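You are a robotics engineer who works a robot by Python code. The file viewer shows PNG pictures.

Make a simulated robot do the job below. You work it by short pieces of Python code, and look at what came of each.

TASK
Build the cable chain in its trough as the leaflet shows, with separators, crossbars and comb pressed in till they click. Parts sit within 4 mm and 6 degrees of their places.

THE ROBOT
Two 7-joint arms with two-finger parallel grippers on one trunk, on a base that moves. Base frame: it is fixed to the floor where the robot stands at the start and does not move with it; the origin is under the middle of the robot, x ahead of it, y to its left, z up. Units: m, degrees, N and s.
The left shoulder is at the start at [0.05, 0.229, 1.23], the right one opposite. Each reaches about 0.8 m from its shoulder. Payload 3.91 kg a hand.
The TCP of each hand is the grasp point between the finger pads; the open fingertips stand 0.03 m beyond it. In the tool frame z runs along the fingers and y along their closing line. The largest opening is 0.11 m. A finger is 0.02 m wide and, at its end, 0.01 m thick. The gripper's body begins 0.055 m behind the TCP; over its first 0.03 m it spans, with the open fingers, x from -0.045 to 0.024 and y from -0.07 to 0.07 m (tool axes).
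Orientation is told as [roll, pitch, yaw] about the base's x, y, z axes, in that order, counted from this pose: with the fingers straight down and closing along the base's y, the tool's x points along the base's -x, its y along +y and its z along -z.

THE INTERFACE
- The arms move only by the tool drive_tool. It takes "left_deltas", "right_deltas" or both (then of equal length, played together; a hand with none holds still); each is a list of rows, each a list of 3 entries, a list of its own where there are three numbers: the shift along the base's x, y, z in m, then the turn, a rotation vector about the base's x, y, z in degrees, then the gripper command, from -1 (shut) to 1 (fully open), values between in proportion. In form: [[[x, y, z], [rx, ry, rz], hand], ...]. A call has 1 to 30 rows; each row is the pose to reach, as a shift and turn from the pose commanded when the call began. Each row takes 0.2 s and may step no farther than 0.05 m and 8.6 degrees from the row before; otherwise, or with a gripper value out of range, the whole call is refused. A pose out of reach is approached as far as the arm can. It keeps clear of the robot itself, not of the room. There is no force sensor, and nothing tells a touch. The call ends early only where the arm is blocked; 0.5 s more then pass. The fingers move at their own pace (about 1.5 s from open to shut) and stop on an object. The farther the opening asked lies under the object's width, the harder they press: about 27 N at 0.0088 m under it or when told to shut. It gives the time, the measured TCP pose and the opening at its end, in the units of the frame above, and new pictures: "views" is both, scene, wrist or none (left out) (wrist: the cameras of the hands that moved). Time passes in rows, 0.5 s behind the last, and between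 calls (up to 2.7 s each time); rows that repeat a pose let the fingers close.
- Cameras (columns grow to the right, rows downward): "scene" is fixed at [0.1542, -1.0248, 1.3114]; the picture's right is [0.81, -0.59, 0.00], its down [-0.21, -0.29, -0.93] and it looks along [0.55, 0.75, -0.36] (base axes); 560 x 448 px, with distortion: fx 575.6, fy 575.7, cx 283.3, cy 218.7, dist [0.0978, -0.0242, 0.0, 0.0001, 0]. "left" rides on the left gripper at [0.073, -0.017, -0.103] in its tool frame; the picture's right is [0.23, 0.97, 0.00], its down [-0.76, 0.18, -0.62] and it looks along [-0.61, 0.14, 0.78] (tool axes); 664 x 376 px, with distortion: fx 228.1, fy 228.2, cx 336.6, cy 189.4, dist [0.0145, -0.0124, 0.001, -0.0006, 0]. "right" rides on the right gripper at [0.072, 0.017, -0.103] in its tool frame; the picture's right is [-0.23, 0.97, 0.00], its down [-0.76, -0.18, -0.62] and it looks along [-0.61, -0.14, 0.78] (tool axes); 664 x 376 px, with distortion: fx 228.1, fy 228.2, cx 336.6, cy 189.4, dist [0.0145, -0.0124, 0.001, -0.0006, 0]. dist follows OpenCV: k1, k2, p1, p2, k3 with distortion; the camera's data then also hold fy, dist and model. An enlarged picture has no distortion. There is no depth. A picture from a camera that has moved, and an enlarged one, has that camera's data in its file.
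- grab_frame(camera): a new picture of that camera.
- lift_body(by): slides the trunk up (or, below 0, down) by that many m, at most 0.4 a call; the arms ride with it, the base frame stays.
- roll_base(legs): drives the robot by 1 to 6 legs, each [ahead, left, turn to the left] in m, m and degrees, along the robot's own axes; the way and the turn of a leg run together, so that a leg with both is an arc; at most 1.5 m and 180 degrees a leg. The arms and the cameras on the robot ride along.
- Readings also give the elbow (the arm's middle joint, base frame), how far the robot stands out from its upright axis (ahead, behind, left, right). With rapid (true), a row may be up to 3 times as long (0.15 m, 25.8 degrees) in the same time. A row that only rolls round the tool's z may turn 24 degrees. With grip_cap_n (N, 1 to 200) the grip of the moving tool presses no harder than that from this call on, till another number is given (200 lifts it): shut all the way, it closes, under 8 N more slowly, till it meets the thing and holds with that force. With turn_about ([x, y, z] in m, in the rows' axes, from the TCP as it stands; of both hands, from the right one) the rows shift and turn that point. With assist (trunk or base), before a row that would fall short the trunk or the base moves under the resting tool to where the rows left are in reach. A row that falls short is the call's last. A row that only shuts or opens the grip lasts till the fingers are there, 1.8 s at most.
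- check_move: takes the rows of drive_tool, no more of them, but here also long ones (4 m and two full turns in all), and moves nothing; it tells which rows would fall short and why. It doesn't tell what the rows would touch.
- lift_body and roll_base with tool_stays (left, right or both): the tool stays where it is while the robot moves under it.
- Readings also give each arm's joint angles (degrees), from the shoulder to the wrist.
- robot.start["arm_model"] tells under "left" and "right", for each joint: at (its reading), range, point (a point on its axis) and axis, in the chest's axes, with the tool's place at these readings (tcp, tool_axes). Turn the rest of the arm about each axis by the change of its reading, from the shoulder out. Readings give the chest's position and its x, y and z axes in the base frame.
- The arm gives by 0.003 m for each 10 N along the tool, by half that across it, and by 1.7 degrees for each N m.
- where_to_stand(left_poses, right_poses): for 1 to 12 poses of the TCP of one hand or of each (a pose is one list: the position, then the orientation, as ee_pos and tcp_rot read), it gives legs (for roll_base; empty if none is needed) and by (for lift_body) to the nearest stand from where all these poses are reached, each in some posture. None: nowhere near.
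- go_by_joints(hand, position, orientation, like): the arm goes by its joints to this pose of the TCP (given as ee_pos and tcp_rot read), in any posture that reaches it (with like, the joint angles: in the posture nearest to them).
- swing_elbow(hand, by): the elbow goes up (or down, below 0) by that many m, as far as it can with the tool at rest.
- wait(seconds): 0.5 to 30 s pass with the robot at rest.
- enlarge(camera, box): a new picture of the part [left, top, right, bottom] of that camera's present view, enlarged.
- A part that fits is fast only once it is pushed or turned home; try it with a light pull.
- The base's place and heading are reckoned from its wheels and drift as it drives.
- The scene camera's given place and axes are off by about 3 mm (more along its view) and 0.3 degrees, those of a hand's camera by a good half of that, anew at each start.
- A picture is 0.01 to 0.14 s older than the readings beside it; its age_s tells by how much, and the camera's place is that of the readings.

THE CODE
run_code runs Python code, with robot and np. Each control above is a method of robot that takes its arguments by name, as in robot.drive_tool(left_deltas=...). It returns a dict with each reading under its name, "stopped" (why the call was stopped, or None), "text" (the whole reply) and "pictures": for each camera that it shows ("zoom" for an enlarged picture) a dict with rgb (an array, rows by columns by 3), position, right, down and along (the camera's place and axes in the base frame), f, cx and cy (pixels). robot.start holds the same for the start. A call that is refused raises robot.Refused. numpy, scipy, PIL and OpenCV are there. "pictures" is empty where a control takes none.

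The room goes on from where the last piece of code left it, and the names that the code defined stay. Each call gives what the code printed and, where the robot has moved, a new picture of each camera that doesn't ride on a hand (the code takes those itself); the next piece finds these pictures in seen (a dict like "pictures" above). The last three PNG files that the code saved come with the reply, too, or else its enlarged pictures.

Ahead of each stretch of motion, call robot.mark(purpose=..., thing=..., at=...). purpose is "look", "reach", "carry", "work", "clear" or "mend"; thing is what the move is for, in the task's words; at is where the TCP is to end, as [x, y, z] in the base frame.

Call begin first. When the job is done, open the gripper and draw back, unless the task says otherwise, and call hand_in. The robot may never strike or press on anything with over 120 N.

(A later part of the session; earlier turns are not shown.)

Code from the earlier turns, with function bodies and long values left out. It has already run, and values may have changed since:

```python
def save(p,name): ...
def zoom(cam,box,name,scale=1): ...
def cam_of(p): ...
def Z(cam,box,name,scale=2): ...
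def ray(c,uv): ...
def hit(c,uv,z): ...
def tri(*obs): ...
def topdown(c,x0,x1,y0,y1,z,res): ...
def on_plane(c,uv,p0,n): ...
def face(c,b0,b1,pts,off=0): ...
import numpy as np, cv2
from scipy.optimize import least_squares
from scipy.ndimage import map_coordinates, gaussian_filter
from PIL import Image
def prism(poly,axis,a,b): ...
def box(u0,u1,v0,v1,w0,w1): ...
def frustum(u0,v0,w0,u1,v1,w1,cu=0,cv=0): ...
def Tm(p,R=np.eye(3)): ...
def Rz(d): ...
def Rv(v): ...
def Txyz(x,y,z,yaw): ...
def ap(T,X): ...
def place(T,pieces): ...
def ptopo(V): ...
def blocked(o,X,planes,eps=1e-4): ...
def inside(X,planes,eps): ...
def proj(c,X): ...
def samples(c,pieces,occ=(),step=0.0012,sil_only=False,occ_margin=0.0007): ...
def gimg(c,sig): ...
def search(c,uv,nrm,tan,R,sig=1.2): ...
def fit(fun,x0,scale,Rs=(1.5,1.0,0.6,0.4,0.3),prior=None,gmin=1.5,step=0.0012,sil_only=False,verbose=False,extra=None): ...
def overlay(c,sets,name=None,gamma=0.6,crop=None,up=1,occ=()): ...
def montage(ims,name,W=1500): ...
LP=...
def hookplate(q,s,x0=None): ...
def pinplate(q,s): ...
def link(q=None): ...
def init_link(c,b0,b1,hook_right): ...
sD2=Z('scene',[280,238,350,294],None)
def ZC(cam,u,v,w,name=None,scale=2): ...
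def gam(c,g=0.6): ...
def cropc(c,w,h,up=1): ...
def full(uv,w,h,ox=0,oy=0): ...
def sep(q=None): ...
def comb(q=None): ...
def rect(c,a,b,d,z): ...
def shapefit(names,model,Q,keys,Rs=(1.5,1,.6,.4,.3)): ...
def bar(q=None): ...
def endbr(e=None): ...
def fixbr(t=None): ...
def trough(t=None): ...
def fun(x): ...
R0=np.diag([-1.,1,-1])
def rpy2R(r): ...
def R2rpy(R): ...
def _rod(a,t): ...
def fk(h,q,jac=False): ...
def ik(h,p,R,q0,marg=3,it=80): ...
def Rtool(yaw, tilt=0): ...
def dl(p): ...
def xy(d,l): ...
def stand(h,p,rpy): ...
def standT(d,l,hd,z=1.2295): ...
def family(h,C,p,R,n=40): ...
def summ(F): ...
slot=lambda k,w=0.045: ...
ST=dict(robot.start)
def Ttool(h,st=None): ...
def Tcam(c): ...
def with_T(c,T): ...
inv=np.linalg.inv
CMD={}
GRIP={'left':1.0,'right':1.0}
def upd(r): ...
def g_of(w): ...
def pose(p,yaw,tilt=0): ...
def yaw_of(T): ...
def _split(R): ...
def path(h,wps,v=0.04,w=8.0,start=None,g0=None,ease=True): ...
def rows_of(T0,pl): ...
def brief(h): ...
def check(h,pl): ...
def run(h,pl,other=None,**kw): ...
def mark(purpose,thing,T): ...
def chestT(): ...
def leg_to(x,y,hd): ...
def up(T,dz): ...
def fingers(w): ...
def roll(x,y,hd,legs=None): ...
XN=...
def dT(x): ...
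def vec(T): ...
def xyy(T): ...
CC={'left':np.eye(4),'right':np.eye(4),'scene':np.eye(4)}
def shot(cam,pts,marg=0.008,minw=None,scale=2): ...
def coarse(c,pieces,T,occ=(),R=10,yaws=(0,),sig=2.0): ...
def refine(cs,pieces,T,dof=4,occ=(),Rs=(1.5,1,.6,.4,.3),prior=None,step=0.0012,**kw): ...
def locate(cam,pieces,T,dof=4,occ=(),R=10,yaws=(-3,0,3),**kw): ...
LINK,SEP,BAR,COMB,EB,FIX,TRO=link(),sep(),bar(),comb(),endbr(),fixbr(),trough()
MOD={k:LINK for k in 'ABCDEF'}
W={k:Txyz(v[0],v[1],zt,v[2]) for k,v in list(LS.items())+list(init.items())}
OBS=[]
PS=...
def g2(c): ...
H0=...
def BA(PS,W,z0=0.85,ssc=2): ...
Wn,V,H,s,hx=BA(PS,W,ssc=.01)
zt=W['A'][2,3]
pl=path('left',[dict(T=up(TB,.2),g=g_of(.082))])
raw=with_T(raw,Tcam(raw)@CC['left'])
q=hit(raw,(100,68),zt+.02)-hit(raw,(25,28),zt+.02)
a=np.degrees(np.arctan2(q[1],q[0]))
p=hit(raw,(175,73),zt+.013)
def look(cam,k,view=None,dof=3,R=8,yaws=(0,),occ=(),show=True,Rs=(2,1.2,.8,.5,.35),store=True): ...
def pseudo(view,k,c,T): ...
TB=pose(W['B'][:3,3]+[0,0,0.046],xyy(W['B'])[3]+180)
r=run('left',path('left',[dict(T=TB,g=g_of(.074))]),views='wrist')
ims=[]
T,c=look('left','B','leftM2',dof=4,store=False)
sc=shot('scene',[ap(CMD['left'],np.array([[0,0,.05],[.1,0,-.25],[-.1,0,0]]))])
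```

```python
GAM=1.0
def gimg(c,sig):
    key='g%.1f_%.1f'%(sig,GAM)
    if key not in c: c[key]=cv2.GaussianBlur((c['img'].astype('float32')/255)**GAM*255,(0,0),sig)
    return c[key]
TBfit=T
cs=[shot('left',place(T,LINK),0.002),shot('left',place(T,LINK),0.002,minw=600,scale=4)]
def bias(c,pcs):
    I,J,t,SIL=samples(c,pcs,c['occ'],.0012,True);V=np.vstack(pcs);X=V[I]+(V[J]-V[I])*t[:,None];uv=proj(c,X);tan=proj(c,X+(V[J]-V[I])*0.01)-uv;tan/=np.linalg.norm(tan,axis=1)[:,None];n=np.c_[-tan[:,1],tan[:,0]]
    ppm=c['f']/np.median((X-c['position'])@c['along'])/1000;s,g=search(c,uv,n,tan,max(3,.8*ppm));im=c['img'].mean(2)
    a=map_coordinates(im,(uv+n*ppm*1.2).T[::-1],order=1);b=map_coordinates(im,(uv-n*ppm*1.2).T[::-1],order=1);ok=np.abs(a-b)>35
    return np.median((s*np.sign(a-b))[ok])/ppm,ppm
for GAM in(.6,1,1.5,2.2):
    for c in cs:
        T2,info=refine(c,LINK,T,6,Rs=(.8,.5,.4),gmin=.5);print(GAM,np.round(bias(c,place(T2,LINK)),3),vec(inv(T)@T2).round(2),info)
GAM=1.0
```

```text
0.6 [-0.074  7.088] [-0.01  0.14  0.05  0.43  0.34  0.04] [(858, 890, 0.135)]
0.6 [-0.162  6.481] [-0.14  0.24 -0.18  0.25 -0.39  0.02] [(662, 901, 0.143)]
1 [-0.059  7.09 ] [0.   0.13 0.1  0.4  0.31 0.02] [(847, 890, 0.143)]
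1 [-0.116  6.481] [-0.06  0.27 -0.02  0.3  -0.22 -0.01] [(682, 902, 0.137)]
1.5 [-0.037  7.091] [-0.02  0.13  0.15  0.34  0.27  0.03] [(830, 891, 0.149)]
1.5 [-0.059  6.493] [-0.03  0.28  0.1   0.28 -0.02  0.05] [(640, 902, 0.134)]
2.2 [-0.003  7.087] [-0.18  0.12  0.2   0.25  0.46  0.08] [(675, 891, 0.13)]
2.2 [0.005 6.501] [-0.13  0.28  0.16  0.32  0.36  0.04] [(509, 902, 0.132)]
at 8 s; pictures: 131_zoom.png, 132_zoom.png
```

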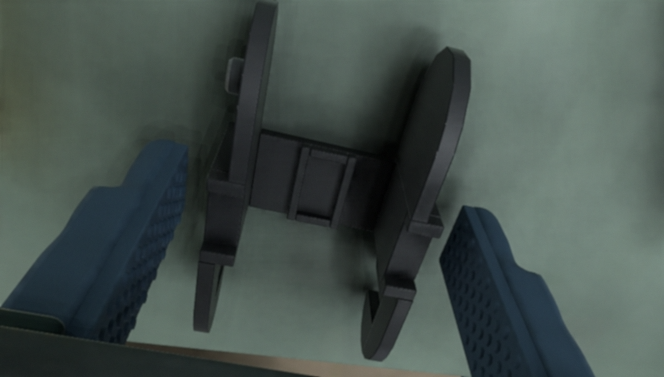

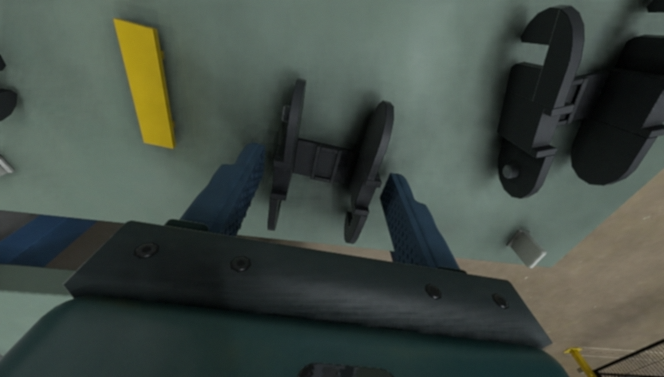

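```python
def gimg(c,sig,g=0.6):
    key='g%.1f_%.1f'%(sig,g)
    if key not in c: c[key]=cv2.GaussianBlur((c['img'].astype('float32')/255)**g*255,(0,0),sig)
    return c[key]
def search(c,uv,nrm,tan,R,sig=1.2):
    s=np.arange(-R-1,R+1.01,0.5);G=[]
    for gm in(0.6,2.2):
        im=gimg(c,sig,gm);prof=0
        for k in(-3,-1.5,0,1.5,3):
            p=uv[:,None,:]+s[None,:,None]*nrm[:,None,:]+k*tan[:,None,:]
            prof=prof+cv2.remap(im,p[...,0].astype('float32'),p[...,1].astype('float32'),cv2.INTER_CUBIC,borderMode=cv2.BORDER_REPLICATE)/5
        G.append(np.linalg.norm(prof[:,2:]-prof[:,:-2],axis=2))
    s=s[1:-1];g,gl=G;pk=np.zeros_like(g,bool);pk[:,1:-1]=(g[:,1:-1]>=g[:,:-2])&(g[:,1:-1]>g[:,2:])
    sc=np.sqrt(g)*pk*np.exp(-0.5*(s/(R*0.7))**2);k=sc.argmax(1).clip(1,len(s)-2);r=np.arange(len(uv));b0=g[r,k]
    for _ in range(4): k=(k+(gl[r,k+1]>gl[r,k]).astype(int)-((gl[r,k-1]>gl[r,k])&(gl[r,k+1]<=gl[r,k])).astype(int)).clip(1,len(s)-2)
    a,b,d=gl[r,k-1],gl[r,k],gl[r,k+1];ds=np.clip(0.5*(a-d)/(np.minimum(a-2*b+d,-1e-9)),-1,1)*0.5
    return s[k]+ds,b0*(sc.max(1)>0)
views=[(cs[0],TBfit)]+[(c,T) for v,k,c,T in OBS if k in'ABE' and v=='scene']+[(sD2,Txyz(0.7412,-0.3106,.8445,-169.7))]+[(c,T) for v,k,c,T in OBS if k in'AD' and v in('rightM','leftM')]
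views=[(c,refine(c,LINK,T,6,Rs=(1,.6,.4),prior=[10,10,10,.3,.3,10])[0]) for c,T in views]
keys=['a','Wo','Wi','Hm','Hl','li','lo','vi','vo','r','hs','sw','ft','H','rh','su','sv','sh','st','pv','pr'];n=len(views)
def fun(x):
    q=dict(LP);q.update(zip(keys,x[6*n:]));M=link(q)
    return [(c,place(T@dT(x[6*i:6*i+6]),M),c.get('occ',[])) for i,(c,T) in enumerate(views)]
x,info,sd=fit(fun,np.r_[np.zeros(6*n),[LP[k] for k in keys]],1,Rs=(.5,.4,.3),prior=[10,10,10,.2,.2,10]*n+[.5]*len(keys))
print(info);print({k:round(float(v),2) for k,v in zip(keys,x[6*n:])});LP.update({k:round(float(v),2) for k,v in zip(keys,x[6*n:])})
LINK,EB,FIX=link(),endbr(),fixbr();MOD.update({k:LINK for k in'ABCDEF'});MOD.update(eb=EB,tr=FIX)
montage([overlay(*fun(x)[0][:1],[fun(x)[0][1]],crop=20,up=2)],'a')
zt=0.8486
def hold(h,g,n=1): return [(CMD[h].copy(),g)]*n
mark('reach','link',CMD['left']);r=run('left',hold('left',-1.0))
Tin,info,c=locate('left',LINK,TBfit,6,R=0);print('in tool after grip',vec(inv(c['Ttool'])@Tin@Tm([0,0,0],Rtool(180))),info)
```

```text
[(815, 872, 0.095), (741, 752, 0.081), (783, 826, 0.101), (633, 675, 0.098), (738, 768, 0.086), (849, 914, 0.082), (826, 852, 0.101), (824, 895, 0.093)]
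{'a': 12.05, 'Wo': 29.12, 'Wi': 20.2, 'Hm': 30.75, 'Hl': 35.83, 'li': 8.55, 'lo': 11.96, 'vi': 24.26, 'vo': 24.83, 'r': 18.05, 'hs': 22.39, 'sw': 4.56, 'ft': 3.59, 'H': 36.02, 'rh': 17.69, 'su': 11.92, 'sv': 7.77, 'sh': 6.56, 'st': 2.09, 'pv': 28.19, 'pr': 3.87}
left t=8.7 pos [0.6434 0.2099 0.8931] err [-1.  -1.9 -0.5] [-0.1  -0.01  0.08] w 0.0574 q [77.8, 57.8, -98.7, 79.0, -92.9, 70.0, -72.4] elb [0.3655, 0.2574, 1.1861] chest 1.2294
in tool after grip [-0.2252  0.182  46.3359  0.2749 -0.48    0.2352] [(778, 839, 0.102)]
at 9 s; pictures: scene, a.png
```

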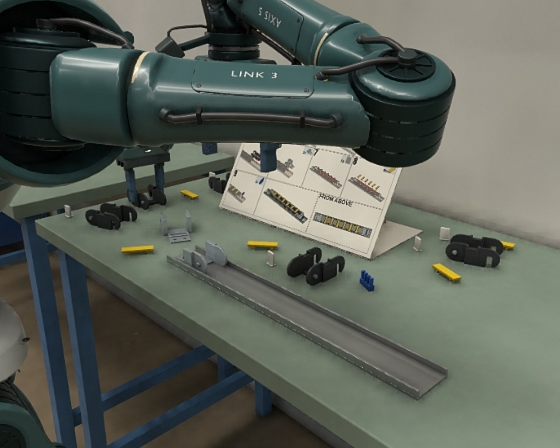

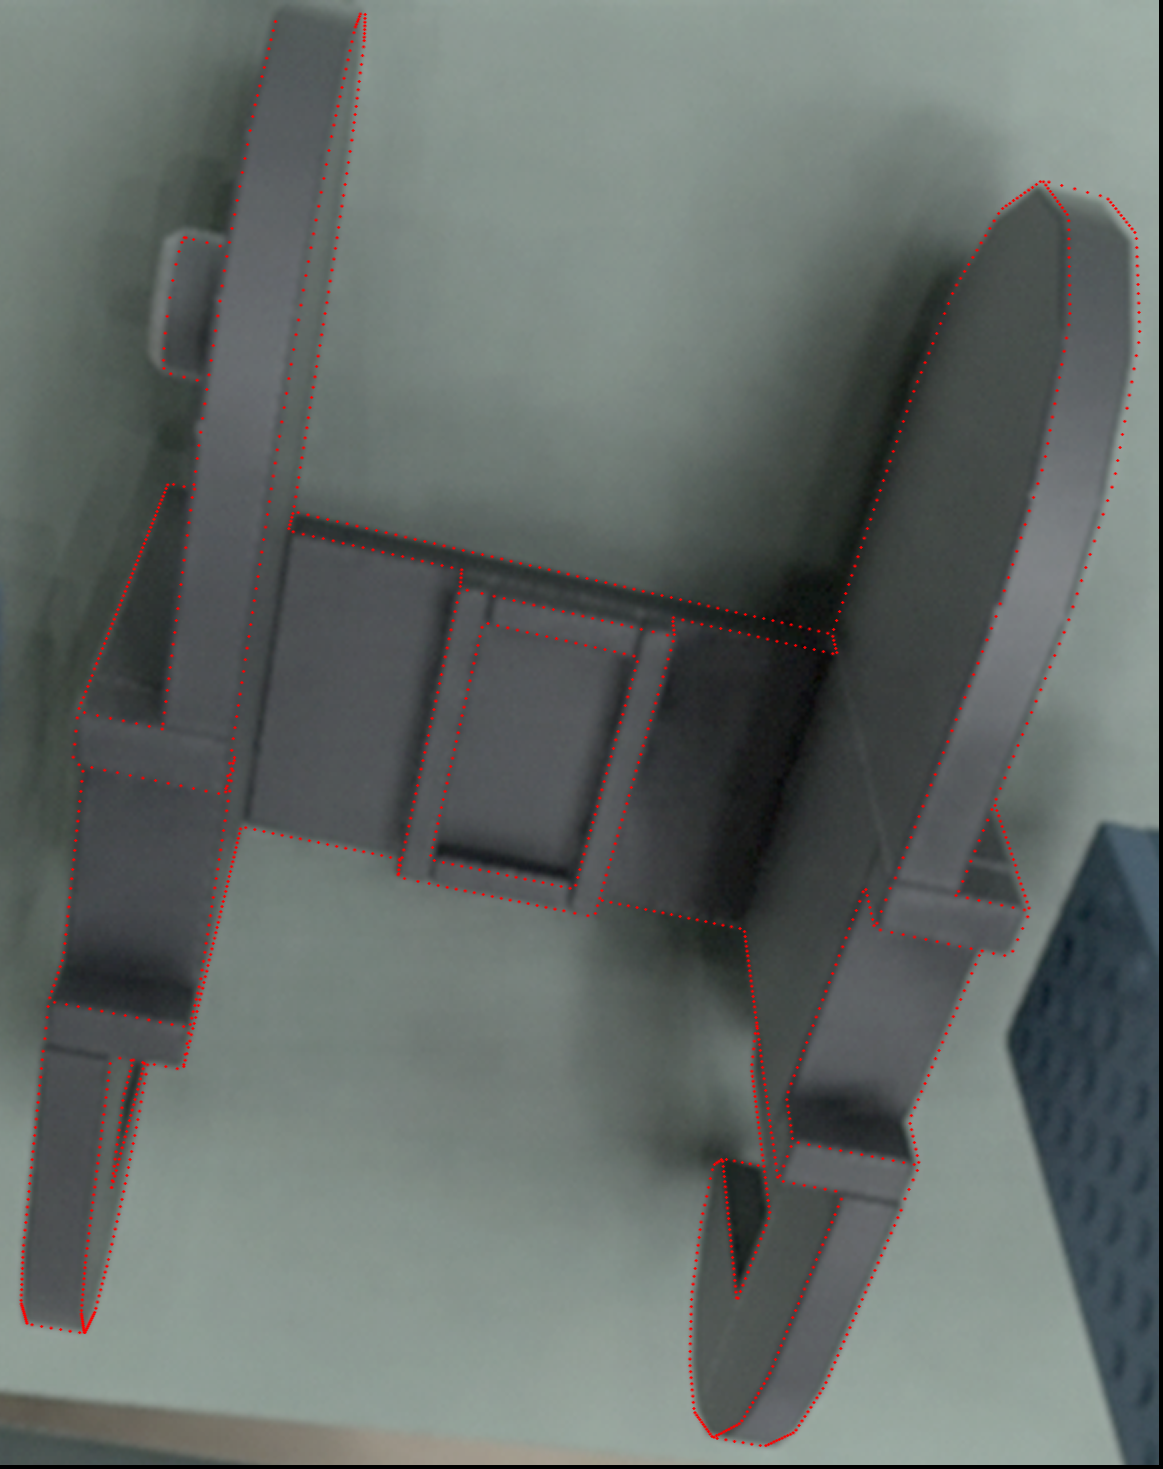

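```python
for k in W: W[k][2,3]=zt+(.003 if k=='tr' else 0)
HELD={'left':inv(c['Ttool'])@Tin}
def ideal(G):
    # keep measured offsets, but drop tiny roll errors
    return G
def slotT(k): return W['tr']@Tm([0.06*k,0,0])
def level(T): return Txyz(*xyy(T))
Tg=slotT(1)@inv(HELD['left']);Tg=pose(Tg[:3,3],yaw_of(Tg))
mark('carry','link',Tg)
T0=CMD['left']
wps=[dict(T=up(T0,.05)),dict(T=pose((T0[:3,3]*.8+Tg[:3,3]*.2)+[0,0,.09],94)),dict(T=pose((T0[:3,3]*.1+Tg[:3,3]*.9)+[0,0,.075],98)),dict(T=up(Tg,.043))]
pl=path('left',wps);print(len(pl),check('left',pl));print(np.array([p[0][:3,3] for p in pl]))
```

```text
15 every row is in reach
[[ 0.6444  0.2118  0.916 ]
 [ 0.6443  0.2111  0.9474]
 [ 0.6416  0.1862  0.9686]
 [ 0.6378  0.1512  0.981 ]
 [ 0.6338  0.115   0.9844]
 [ 0.6298  0.0785  0.9842]
 [ 0.6257  0.0414  0.9838]
 [ 0.6217  0.0042  0.983 ]
 [ 0.6176 -0.0329  0.9818]
 [ 0.6136 -0.07    0.9803]
 [ 0.6095 -0.1071  0.9783]
 [ 0.6056 -0.143   0.9757]
 [ 0.6019 -0.1768  0.9725]
 [ 0.5987 -0.2065  0.9537]
 [ 0.5972 -0.2201  0.9409]]
at 9 s; pictures: scene
```

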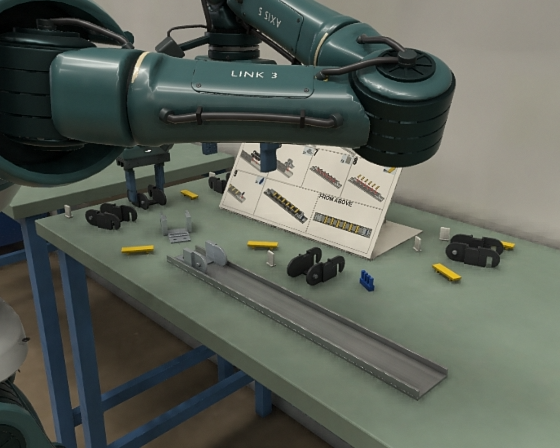

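```python
plr=path('right',[dict(T=pose([0.655,-0.47,1.125],-112),g=g_of(.08))],w=8.4);print(len(plr),check('right',plr))
r=run('left',pl,other=plr,views='wrist')
save(r['pictures']['left'],'left.png');save(r['pictures']['right'],'right.png')
```

```text
16 every row is in reach
left t=12.4 pos [ 0.5974 -0.2205  0.9416] err [ 0.2 -0.4  0.7] [-0.08 -0.11 -0.14] w 0.0574 q [81.8, 11.0, -99.4, 97.5, -99.6, 80.2, -2.0] elb [0.5252, 0.0676, 1.1854] chest 1.2332
right t=12.4 pos [ 0.6549 -0.4695  1.1253] err [-0.1  0.5  0.3] [-0.07 -0.19  0.  ] w 0.0808 q [89.7, 63.0, -73.9, 113.8, -83.8, 104.5, -7.9] elb [0.4925, -0.7096, 1.2375] chest 1.2332
at 12 s; pictures: scene, left.png, right.png
```

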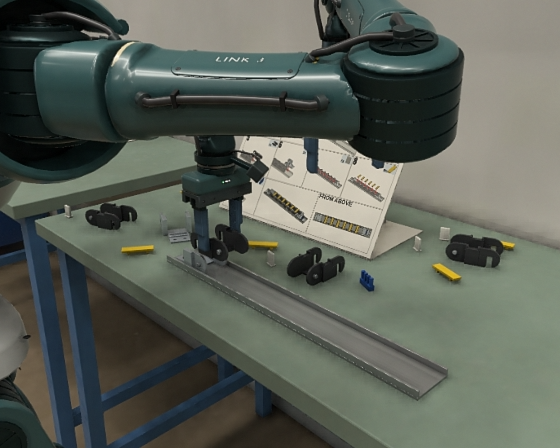

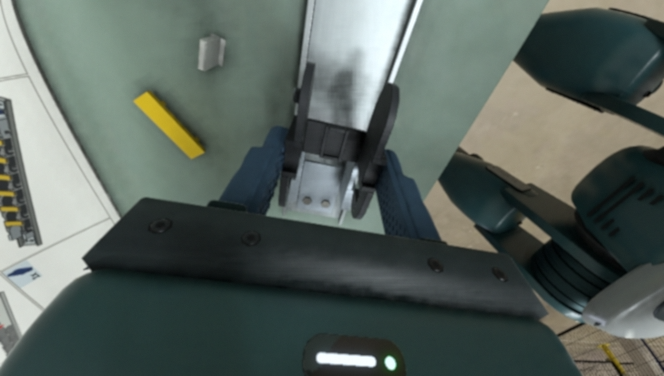

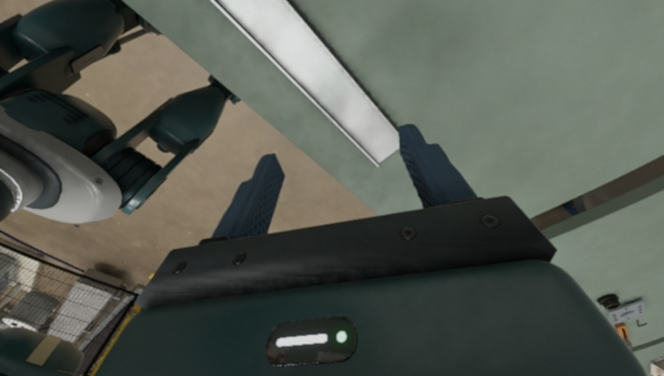

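```python
def toolT(h):
    p=robot.grab_frame(camera=h)['pictures'][h];return Tcam(cam_of(p))@inv(XN[h])
def relfit(h,held,tgt,Tt,use_scene=True,occ_t=(),R=4,show='a',tprior=(5,5,5,.25,.25,3),hprior=(1,.5,1,.5,1,.5),step=.0012,Gh=None,focus=None,sprior=(4,4,4,.1,.1,.1),extra_occ_scene=()):
    """held: pieces (or None), tgt: pieces in target frame. returns target pose, held pose, tool pose (all as the hand camera sees them)"""
    Tl=toolT(h);Th=Tl@(HELD[h] if Gh is None else Gh);foc=place(Tt,focus if focus is not None else tgt)
    c=shot(h,place(Th,held)+foc,0.004,minw=150);cs=[c];Tl=c['Ttool']
    Th,i0=refine(c,held,Th,6,prior=hprior,Rs=(1,.6,.4),step=step)
    Tt=coarse(c,tgt,Tt,c['occ']+place(Th,held)+place(Tt,occ_t),R) if R else Tt
    Tt,i1=refine(c,tgt,Tt,6,occ=place(Th,held)+place(Tt,occ_t),prior=tprior,Rs=(1.5,1,.6,.4));x0=np.zeros(12);pr=list(hprior)+list(tprior)
    if use_scene:
        s=shot('scene',place(Th,held)+foc,0.008);s['occ']=c['occ']
        both=place(inv(Tt)@Th,held)+list(tgt);T2=coarse(s,both,Tt,s['occ']+place(Tt,occ_t),6);s=with_T(s,Tm(Tt[:3,3]-T2[:3,3])@Tcam(s));cs.append(s);x0=np.zeros(18);pr+=list(sprior)
    def fun(x):
        A=place(Th@dT(x[:6]),held);Tb=Tt@dT(x[6:12]);B=place(Tb,tgt);O=place(Tb,occ_t);out=[(c,A,c['occ']+B+O),(c,B,c['occ']+A+O)]
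        if use_scene:
            M=Tt@dT(x[12:])@inv(Tt);s2=with_T(s,M@Tcam(s));gimg(s,1.2);gimg(s,1.2,2.2);s2.update({k:v for k,v in s.items() if k[0]=='g'});out+=[(s2,A,s['occ']+B+O+list(extra_occ_scene)),(s2,B,s['occ']+A+O+list(extra_occ_scene))]
        return out
    x,info,sd=fit(fun,x0,1,Rs=(1.2,.8,.5,.35,.3),prior=pr,step=step)
    if show:
        F=fun(x);montage([overlay(F[i][0],[F[i][1],F[i+1][1]],crop=20,occ=c['occ']+F[i][1]+F[i+1][1]+place(Tt,occ_t)) for i in range(0,len(F),2)],show,1900)
    Th2,Tt2=Th@dT(x[:6]),Tt@dT(x[6:12]);print('fit',info,'\n hand only',vec(inv(Tt)@Th).round(2),'\n both     ',vec(inv(Tt2)@Th2).round(2),'sd',(sd[6:12]).round(2) if sd is not None else None)
    return Tt2,Th2,Tl
TRS=[box(-60,160,-33.5,33.5,-3,0),box(-60,160,30.4,33.5,0,9.8),box(-60,160,-33.5,-30.4,0,9.8)]
Tt,Th,Tl=relfit('left',LINK,FIX,W['tr'],occ_t=TRO)
print(xyy(Tt),xyy(W['tr']),'held now',vec(inv(HELD['left'])@inv(Tl)@Th).round(2))
```

```text
fit [(773, 837, 0.116), (272, 309, 0.11), (623, 650, 0.08), (284, 322, 0.105)] 
 hand only [58.36  1.88 41.46 -0.85  1.08  0.01] 
 both      [58.46  2.03 42.79 -0.87  0.35  0.13] sd [0.05 0.03 0.07 0.06 0.06 0.04]
[  0.586   -0.1623   0.8518 -81.7525] [  0.588   -0.1609   0.8516 -81.5971] held now [ 0.09  0.    0.16 -0.03 -0.08  0.04]
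at 12 s; pictures: a.png
```

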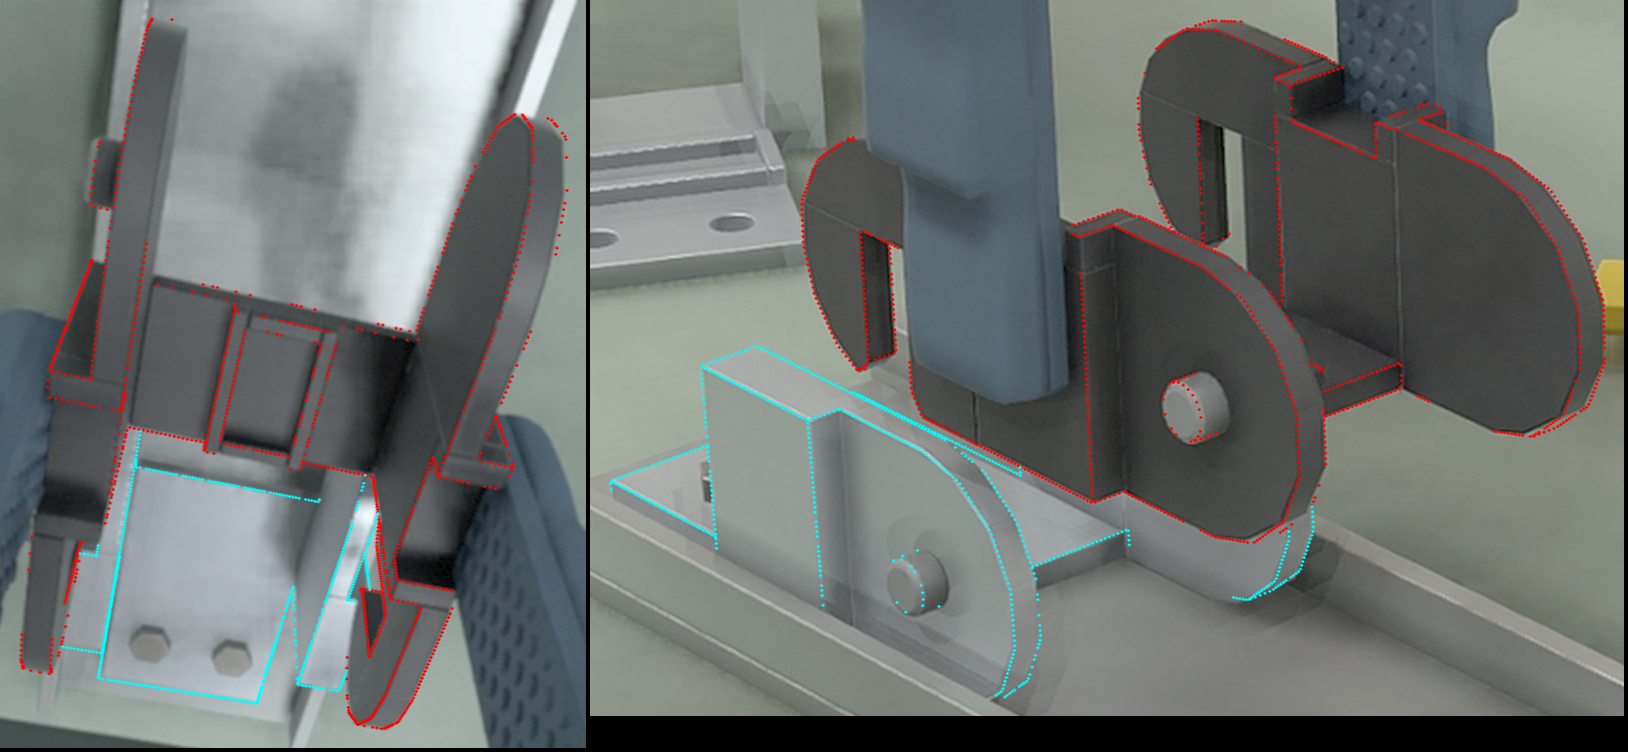

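```python
def tiltof(T): return vec(inv(level(T))@T)[3:5].round(2)
print(tiltof(Tt),tiltof(Th),tiltof(Tl@Tm([0,0,0],R0)))
Tt,Th,Tl=relfit('left',LINK,FIX+TRO,level(Tt),focus=FIX,R=0,tprior=(5,5,5,.02,.02,3),show='a')
print(tiltof(Tt),tiltof(Th),xyy(Tt))
# scene alone, with the scene camera's own calibration
s=shot('scene',place(Th,LINK)+place(Tt,FIX),0.008);occ=place(Tl,fingers(.0574))
A,i1,_=locate(s,LINK,Th,6,occ=occ,R=5,yaws=(0,));B,i2,_=locate(s,FIX+TRO,Tt,6,occ=occ+place(A,LINK),R=5,yaws=(0,));print(tiltof(A),tiltof(B),xyy(A),xyy(B),i1,i2)
```

```text
[ 1.17 -0.13] [0.3  0.22] [-0.06  0.18]
fit [(780, 838, 0.126), (407, 444, 0.203), (624, 652, 0.087), (662, 781, 0.078)] 
 hand only [58.77  1.79 43.56  0.37  0.27 -0.03] 
 both      [58.66  1.71 43.5   0.18  0.15  0.01] sd [0.05 0.02 0.05 0.02 0.02 0.02]
[-0.01 -0.04] [0.17 0.11] [  0.5852  -0.1621   0.8511 -81.5756]
[0.05 0.13] [ 0.61 -0.  ] [  0.5983  -0.2184   0.8949 -81.5916] [  0.59    -0.1576   0.8499 -81.5628] [(594, 621, 0.082)] [(696, 798, 0.061)]
at 12 s; pictures: a.png
```

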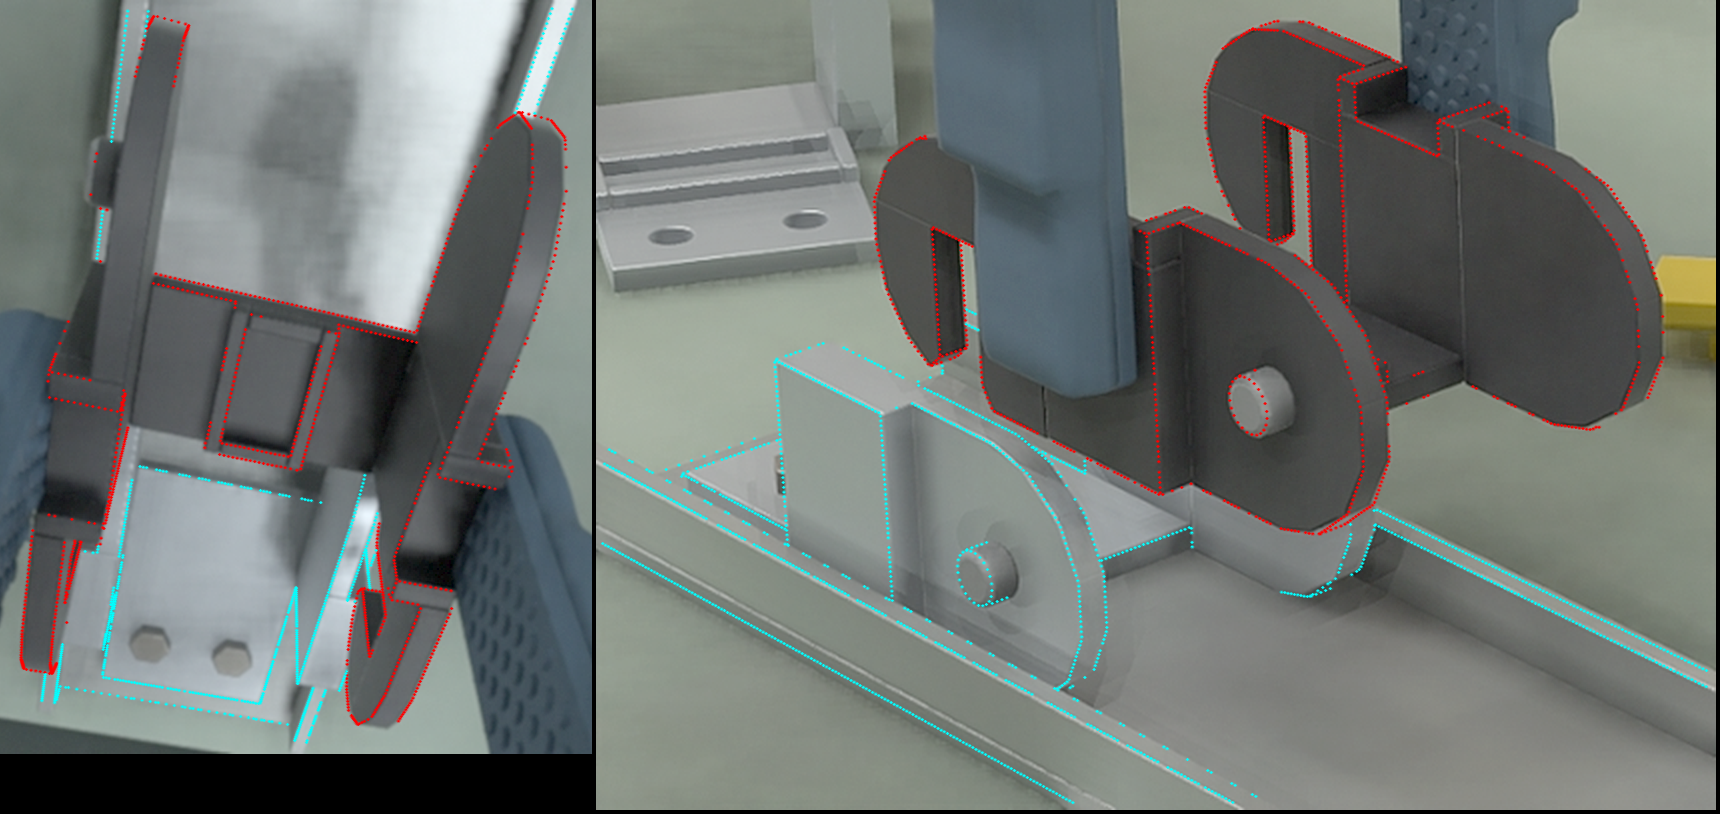

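```python
def goal(h,Tt,Th,rel,rot=True):
    """commanded pose that takes the held part from Th to Tt@rel"""
    Tn=Tt@rel;Dl=Tn[:3,:3]@Th[:3,:3].T if rot is True else Rz(xyy(Tn)[3]-xyy(Th)[3]) if rot=='yaw' else np.eye(3)
    Tl=toolT(h);C=CMD[h].copy();arm=Tl[:3,3]-Th[:3,3]
    C[:3,3]+=Tn[:3,3]+Dl@arm-Tl[:3,3];C[:3,:3]=Dl@C[:3,:3];return C
def mm(u,v,w): return Tm(np.array([u,v,w])/1000)
G=goal('left',Tt,Th,mm(60,0,37.8),rot='yaw');print((G-CMD['left'])[:3,3]*1000)
r=run('left',path('left',[dict(T=G,n=2)]))
Tt,Th,Tl=relfit('left',LINK,FIX+TRO,level(Tt),focus=FIX,R=0,tprior=(5,5,5,.02,.02,3),show='a');print(xyy(Tt))
```

```text
[-1.4934 -1.5775 -5.7   ]
left t=13.1 pos [ 0.5971 -0.2195  0.9356] err [1.4 2.1 0.4] [-0.08 -0.11 -0.23] w 0.0574 q [81.3, 10.7, -99.9, 97.2, -100.1, 79.8, -1.8] elb [0.524, 0.0643, 1.1833] chest 1.2332
fit [(767, 838, 0.128), (238, 344, 0.17), (624, 656, 0.096), (555, 720, 0.053)] 
 hand only [58.99  2.32 36.64  0.4   0.3   0.84] 
 both      [58.97  2.27 36.71  0.09  0.59  0.65] sd [0.06 0.03 0.06 0.02 0.02 0.02]
[  0.5859  -0.1626   0.8529 -82.3196]
at 13 s; pictures: scene, a.png
```

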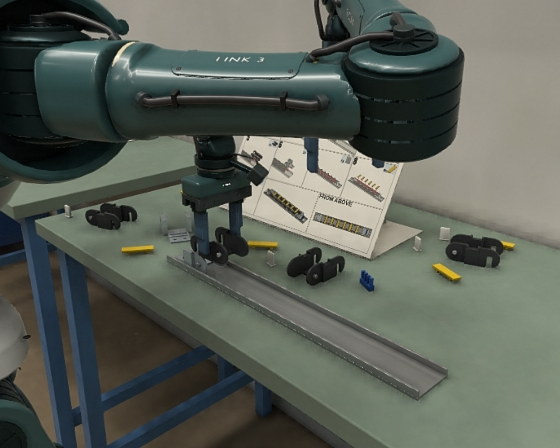

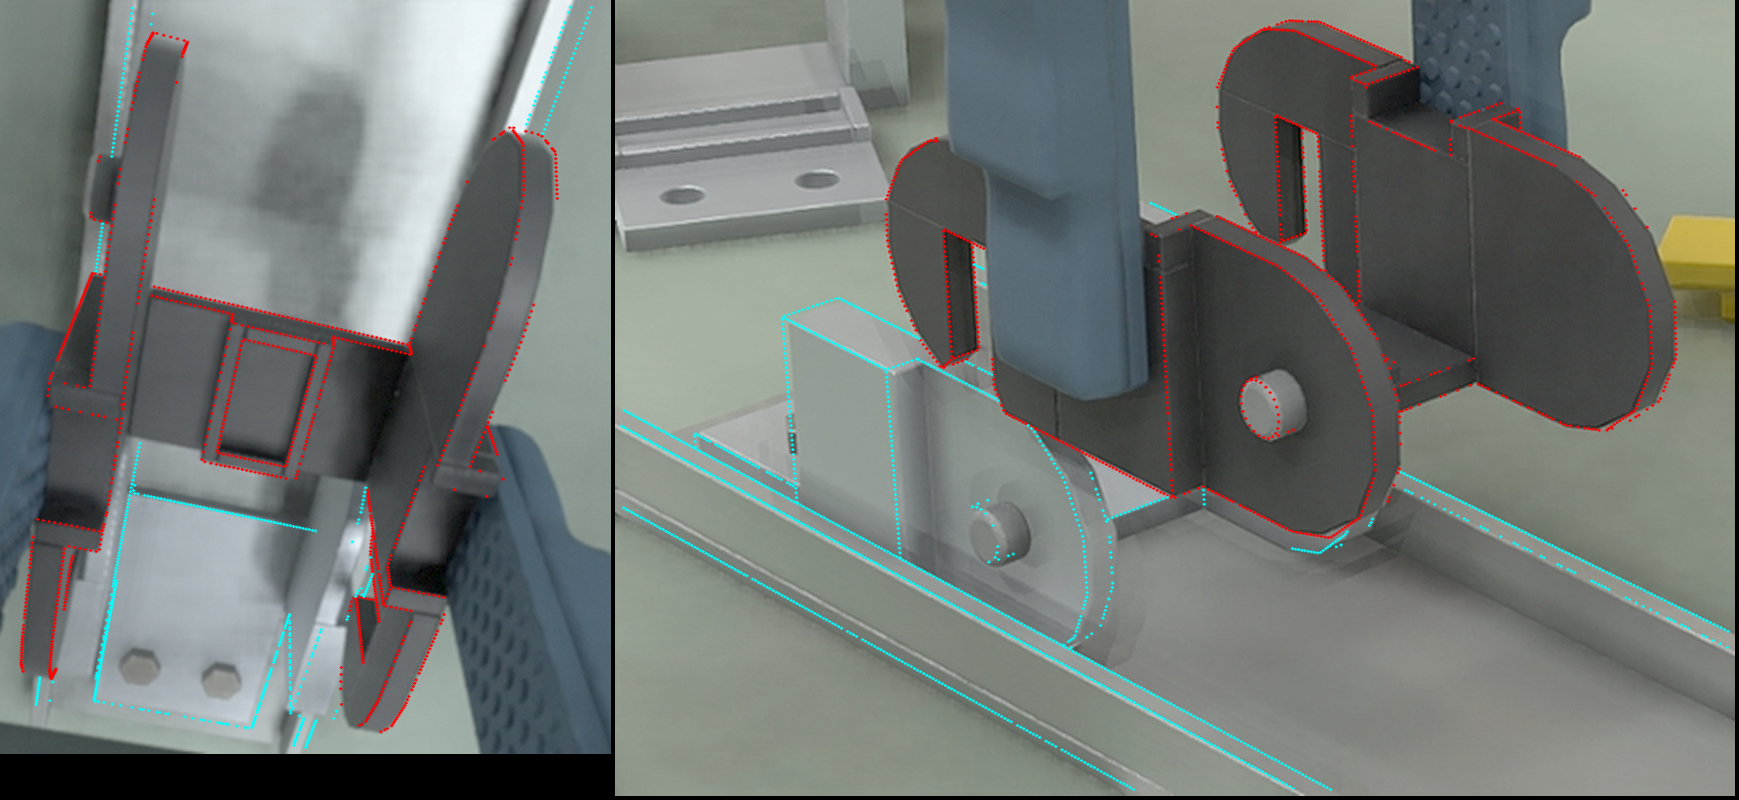

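```python
print((fk('left',[81.3,10.7,-99.9,97.2,-100.1,79.8,-1.8])[0]-fk('left',[81.8,11.0,-99.4,97.5,-99.6,80.2,-2.0])[0])@chestT()[:3,:3].T*1000, ST['chest position'],toolT('left')[:3,3])
FIXT=FIX+TRS
T1=Txyz(0.5852,-0.1621,0.8511,-81.6)
Tt,Th,Tl=relfit('left',LINK,FIXT,T1,focus=FIX,R=4,tprior=(5,5,5,.02,.02,.1),show='a');print(xyy(Tt))
```

```text
[-1.1765 -0.9653 -5.6751] [0.2132, -0.2526, 1.2332] [ 0.5962 -0.2208  0.9359]
fit [(771, 837, 0.113), (330, 374, 0.165), (629, 656, 0.084), (571, 720, 0.062)] 
 hand only [59.84  0.35 37.89  0.41  0.28 -0.13] 
 both      [60.13  0.34 38.45  0.25  0.19 -0.07] sd [0.05 0.02 0.06 0.02 0.02 0.02]
[  0.5869  -0.1614   0.8513 -81.5245]
at 13 s; pictures: a.png
```

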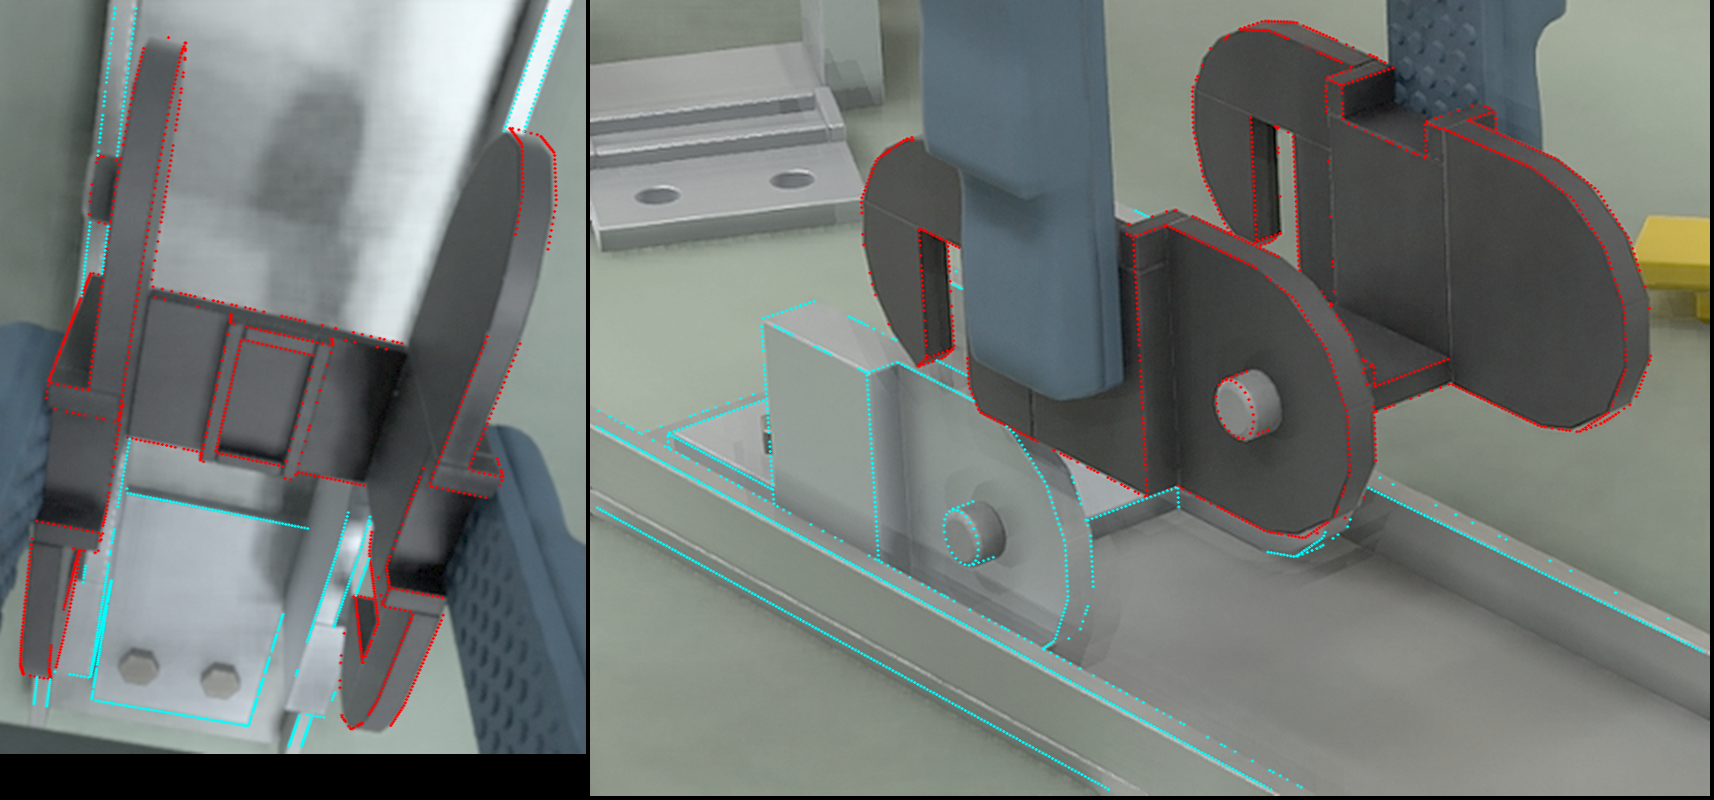

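```python
G=goal('left',Tt,Th,mm(60,-0.05,27),rot='yaw');print((G-CMD['left'])[:3,3]*1000)
r=run('left',path('left',[dict(T=G,n=3)]))
Tt,Th,Tl=relfit('left',LINK,FIXT,level(Tt),focus=FIX,R=4,tprior=(5,5,5,.02,.02,.1),show='a');print(xyy(Tt),'slip',vec(inv(HELD['left'])@inv(Tl)@Th).round(2))
```

```text
[ -0.4005   0.0688 -11.4535]
left t=14.4 pos [ 0.5961 -0.221   0.9242] err [0.8 0.6 0.4] [-0.1  -0.01 -0.3 ] w 0.0574 q [80.2, 10.3, -100.7, 96.3, -101.2, 78.8, -2.0] elb [0.521, 0.0631, 1.1762] chest 1.2332
fit [(765, 793, 0.137), (260, 305, 0.103), (582, 619, 0.094), (439, 701, 0.064)] 
 hand only [59.52 -0.39 24.6   0.43  0.25 -0.13] 
 both      [59.47 -0.45 24.58  0.17  0.11 -0.1 ] sd [0.05 0.03 0.05 0.02 0.02 0.02]
[  0.5868  -0.1622   0.854  -81.4018] slip [ 0.05 -0.08  0.05 -0.21 -0.19  0.11]
at 14 s; pictures: scene, a.png
```

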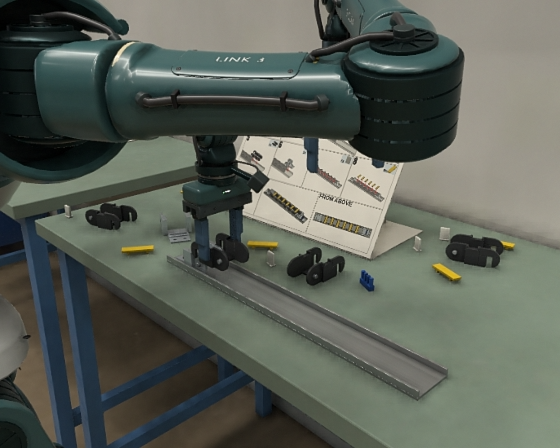

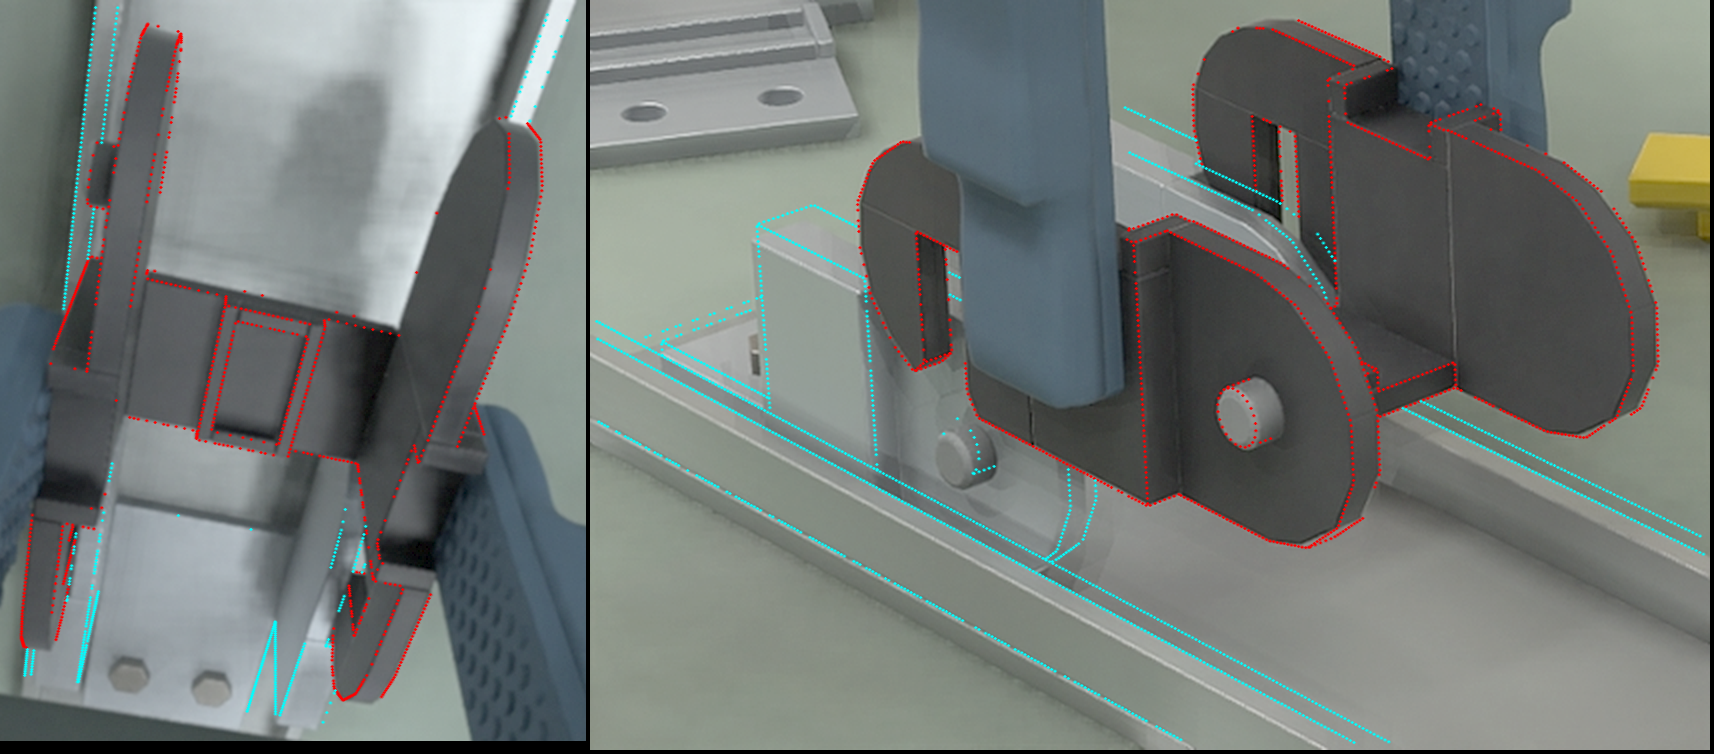

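```python
G=up(CMD['left'],-0.0275);mark('carry','link',G)
r=run('left',path('left',[dict(T=G,n=5)]))
Tl=toolT('left');Th=Tl@HELD['left']
Tt,Th,Tl=relfit('left',LINK,FIXT,level(Th@inv(mm(60,0,0.2))),focus=FIX,R=0,tprior=(1,1,1,.02,.02,.1),show='a');print(xyy(Tt),'slip',vec(inv(HELD['left'])@inv(Tl)@Th).round(2))
```

```text
left t=15.8 pos [ 0.5969 -0.2218  0.8994] err [ 1.6 -0.2  3.1] [-0.1  -0.01 -0.3 ] w 0.0574 q [77.7, 9.7, -102.6, 94.1, -103.6, 76.6, -2.6] elb [0.5189, 0.0592, 1.1631] chest 1.2333
fit [(542, 577, 0.135), (225, 240, 0.073), (355, 377, 0.091), (439, 703, 0.036)] 
 hand only [59.49 -0.27 -0.99  0.45 -0.04  0.14] 
 both      [59.16 -0.34 -1.38  0.32  0.16  0.09] sd [0.07 0.04 0.06 0.02 0.02 0.03]
[  0.5853  -0.1621   0.8536 -81.5781] slip [-0.15 -0.14 -0.34 -0.04 -0.18  0.17]
at 16 s; pictures: scene, a.png
```

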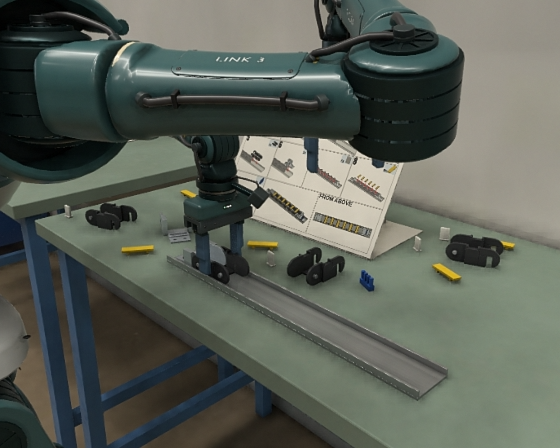

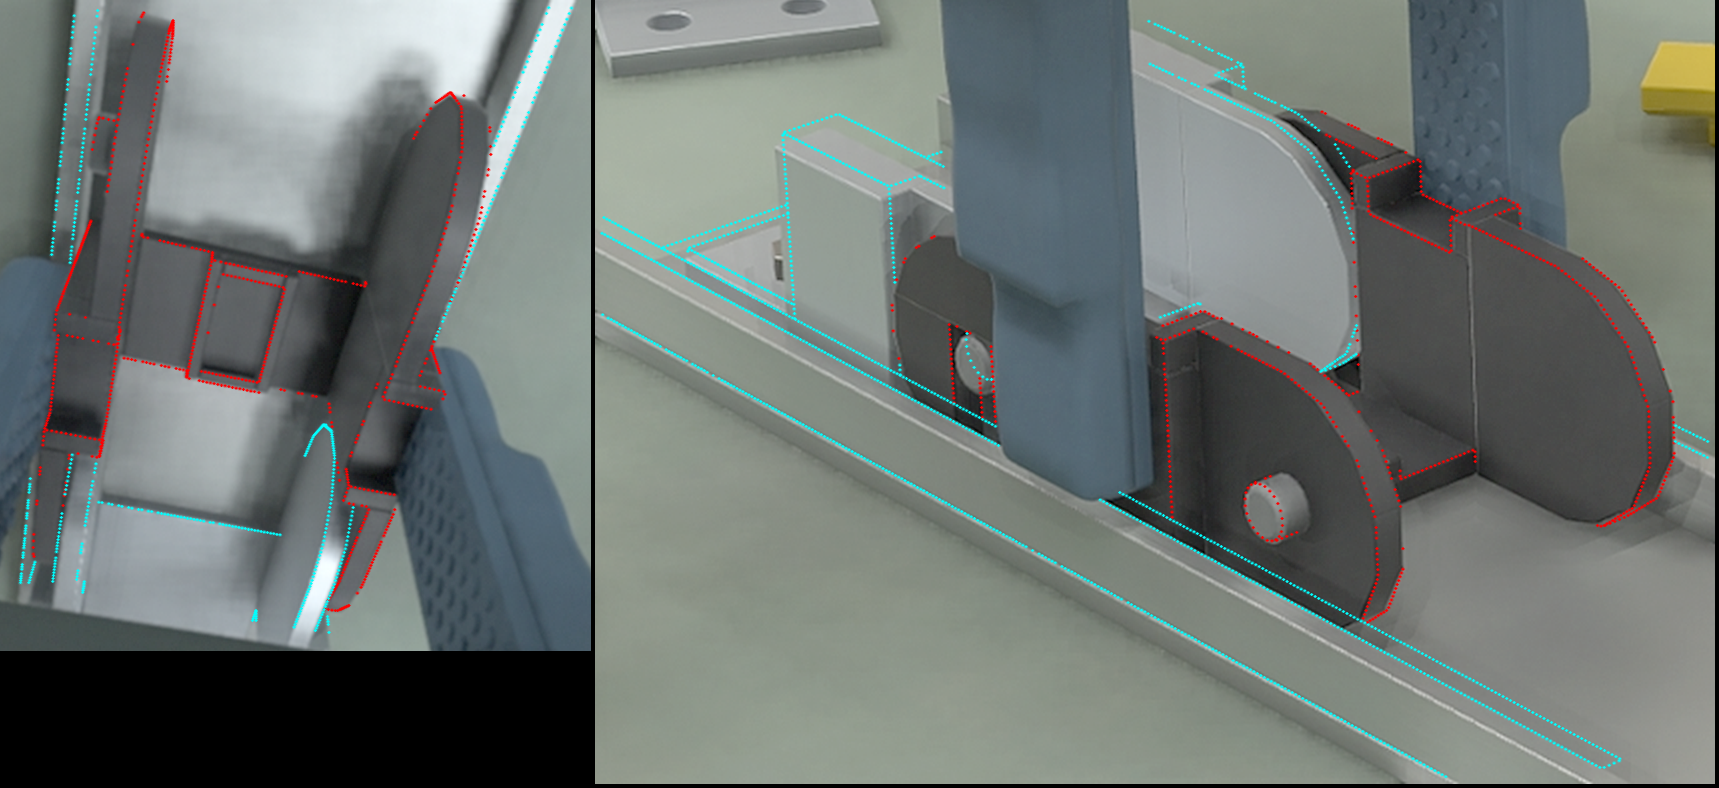

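```python
W['tr']=Txyz(0.5858,-0.162,0.8514,-81.58)
def grasp_link(k,side,w=0.046,u=0,tilt=0):
    T=level(W[k]);return pose(ap(T,np.array([u,0,w])),xyy(T)[3]+(180 if side=='pin' else 0),tilt)
TA=grasp_link('A','pin');TD=grasp_link('D','hook')
mark('clear','link',up(CMD['left'],.05))
run('left',hold('left',g_of(.074)))
T0=CMD['left'];a=np.array
pl=path('left',[dict(T=up(T0,.04),n=2),dict(T=pose(T0[:3,3]*.8+TA[:3,3]*.2+[0,0,.085],125)),dict(T=pose(T0[:3,3]*.1+TA[:3,3]*.9+[0,0,.075],275)),dict(T=up(TA,.045),g=g_of(.078))],w=8.3)
plr=hold('right',GRIP['right'],12)+path('right',[dict(T=up(pose(TD[:3,3]+[-.005,-.02,0],-163),.13)),dict(T=up(TD,.045),g=g_of(.078))],v=0.03)
print(len(pl),len(plr));n=max(len(pl),len(plr));plr2=plr+[plr[-1]]*(n-len(plr))
print(robot.check_move(left_deltas=rows_of(CMD['left'],pl[:30]),right_deltas=rows_of(CMD['right'],plr2[:30]))['text'])
```

```text
left t=16.6 pos [ 0.597  -0.2213  0.8965] err [1.7 0.3 0.2] [-0.2  -0.03 -0.3 ] w 0.0747 q [77.6, 9.7, -102.7, 94.0, -103.7, 76.4, -2.7] elb [0.5212, 0.0609, 1.16] chest 1.2332
28 24
every row is in reach
at 17 s; pictures: scene
```

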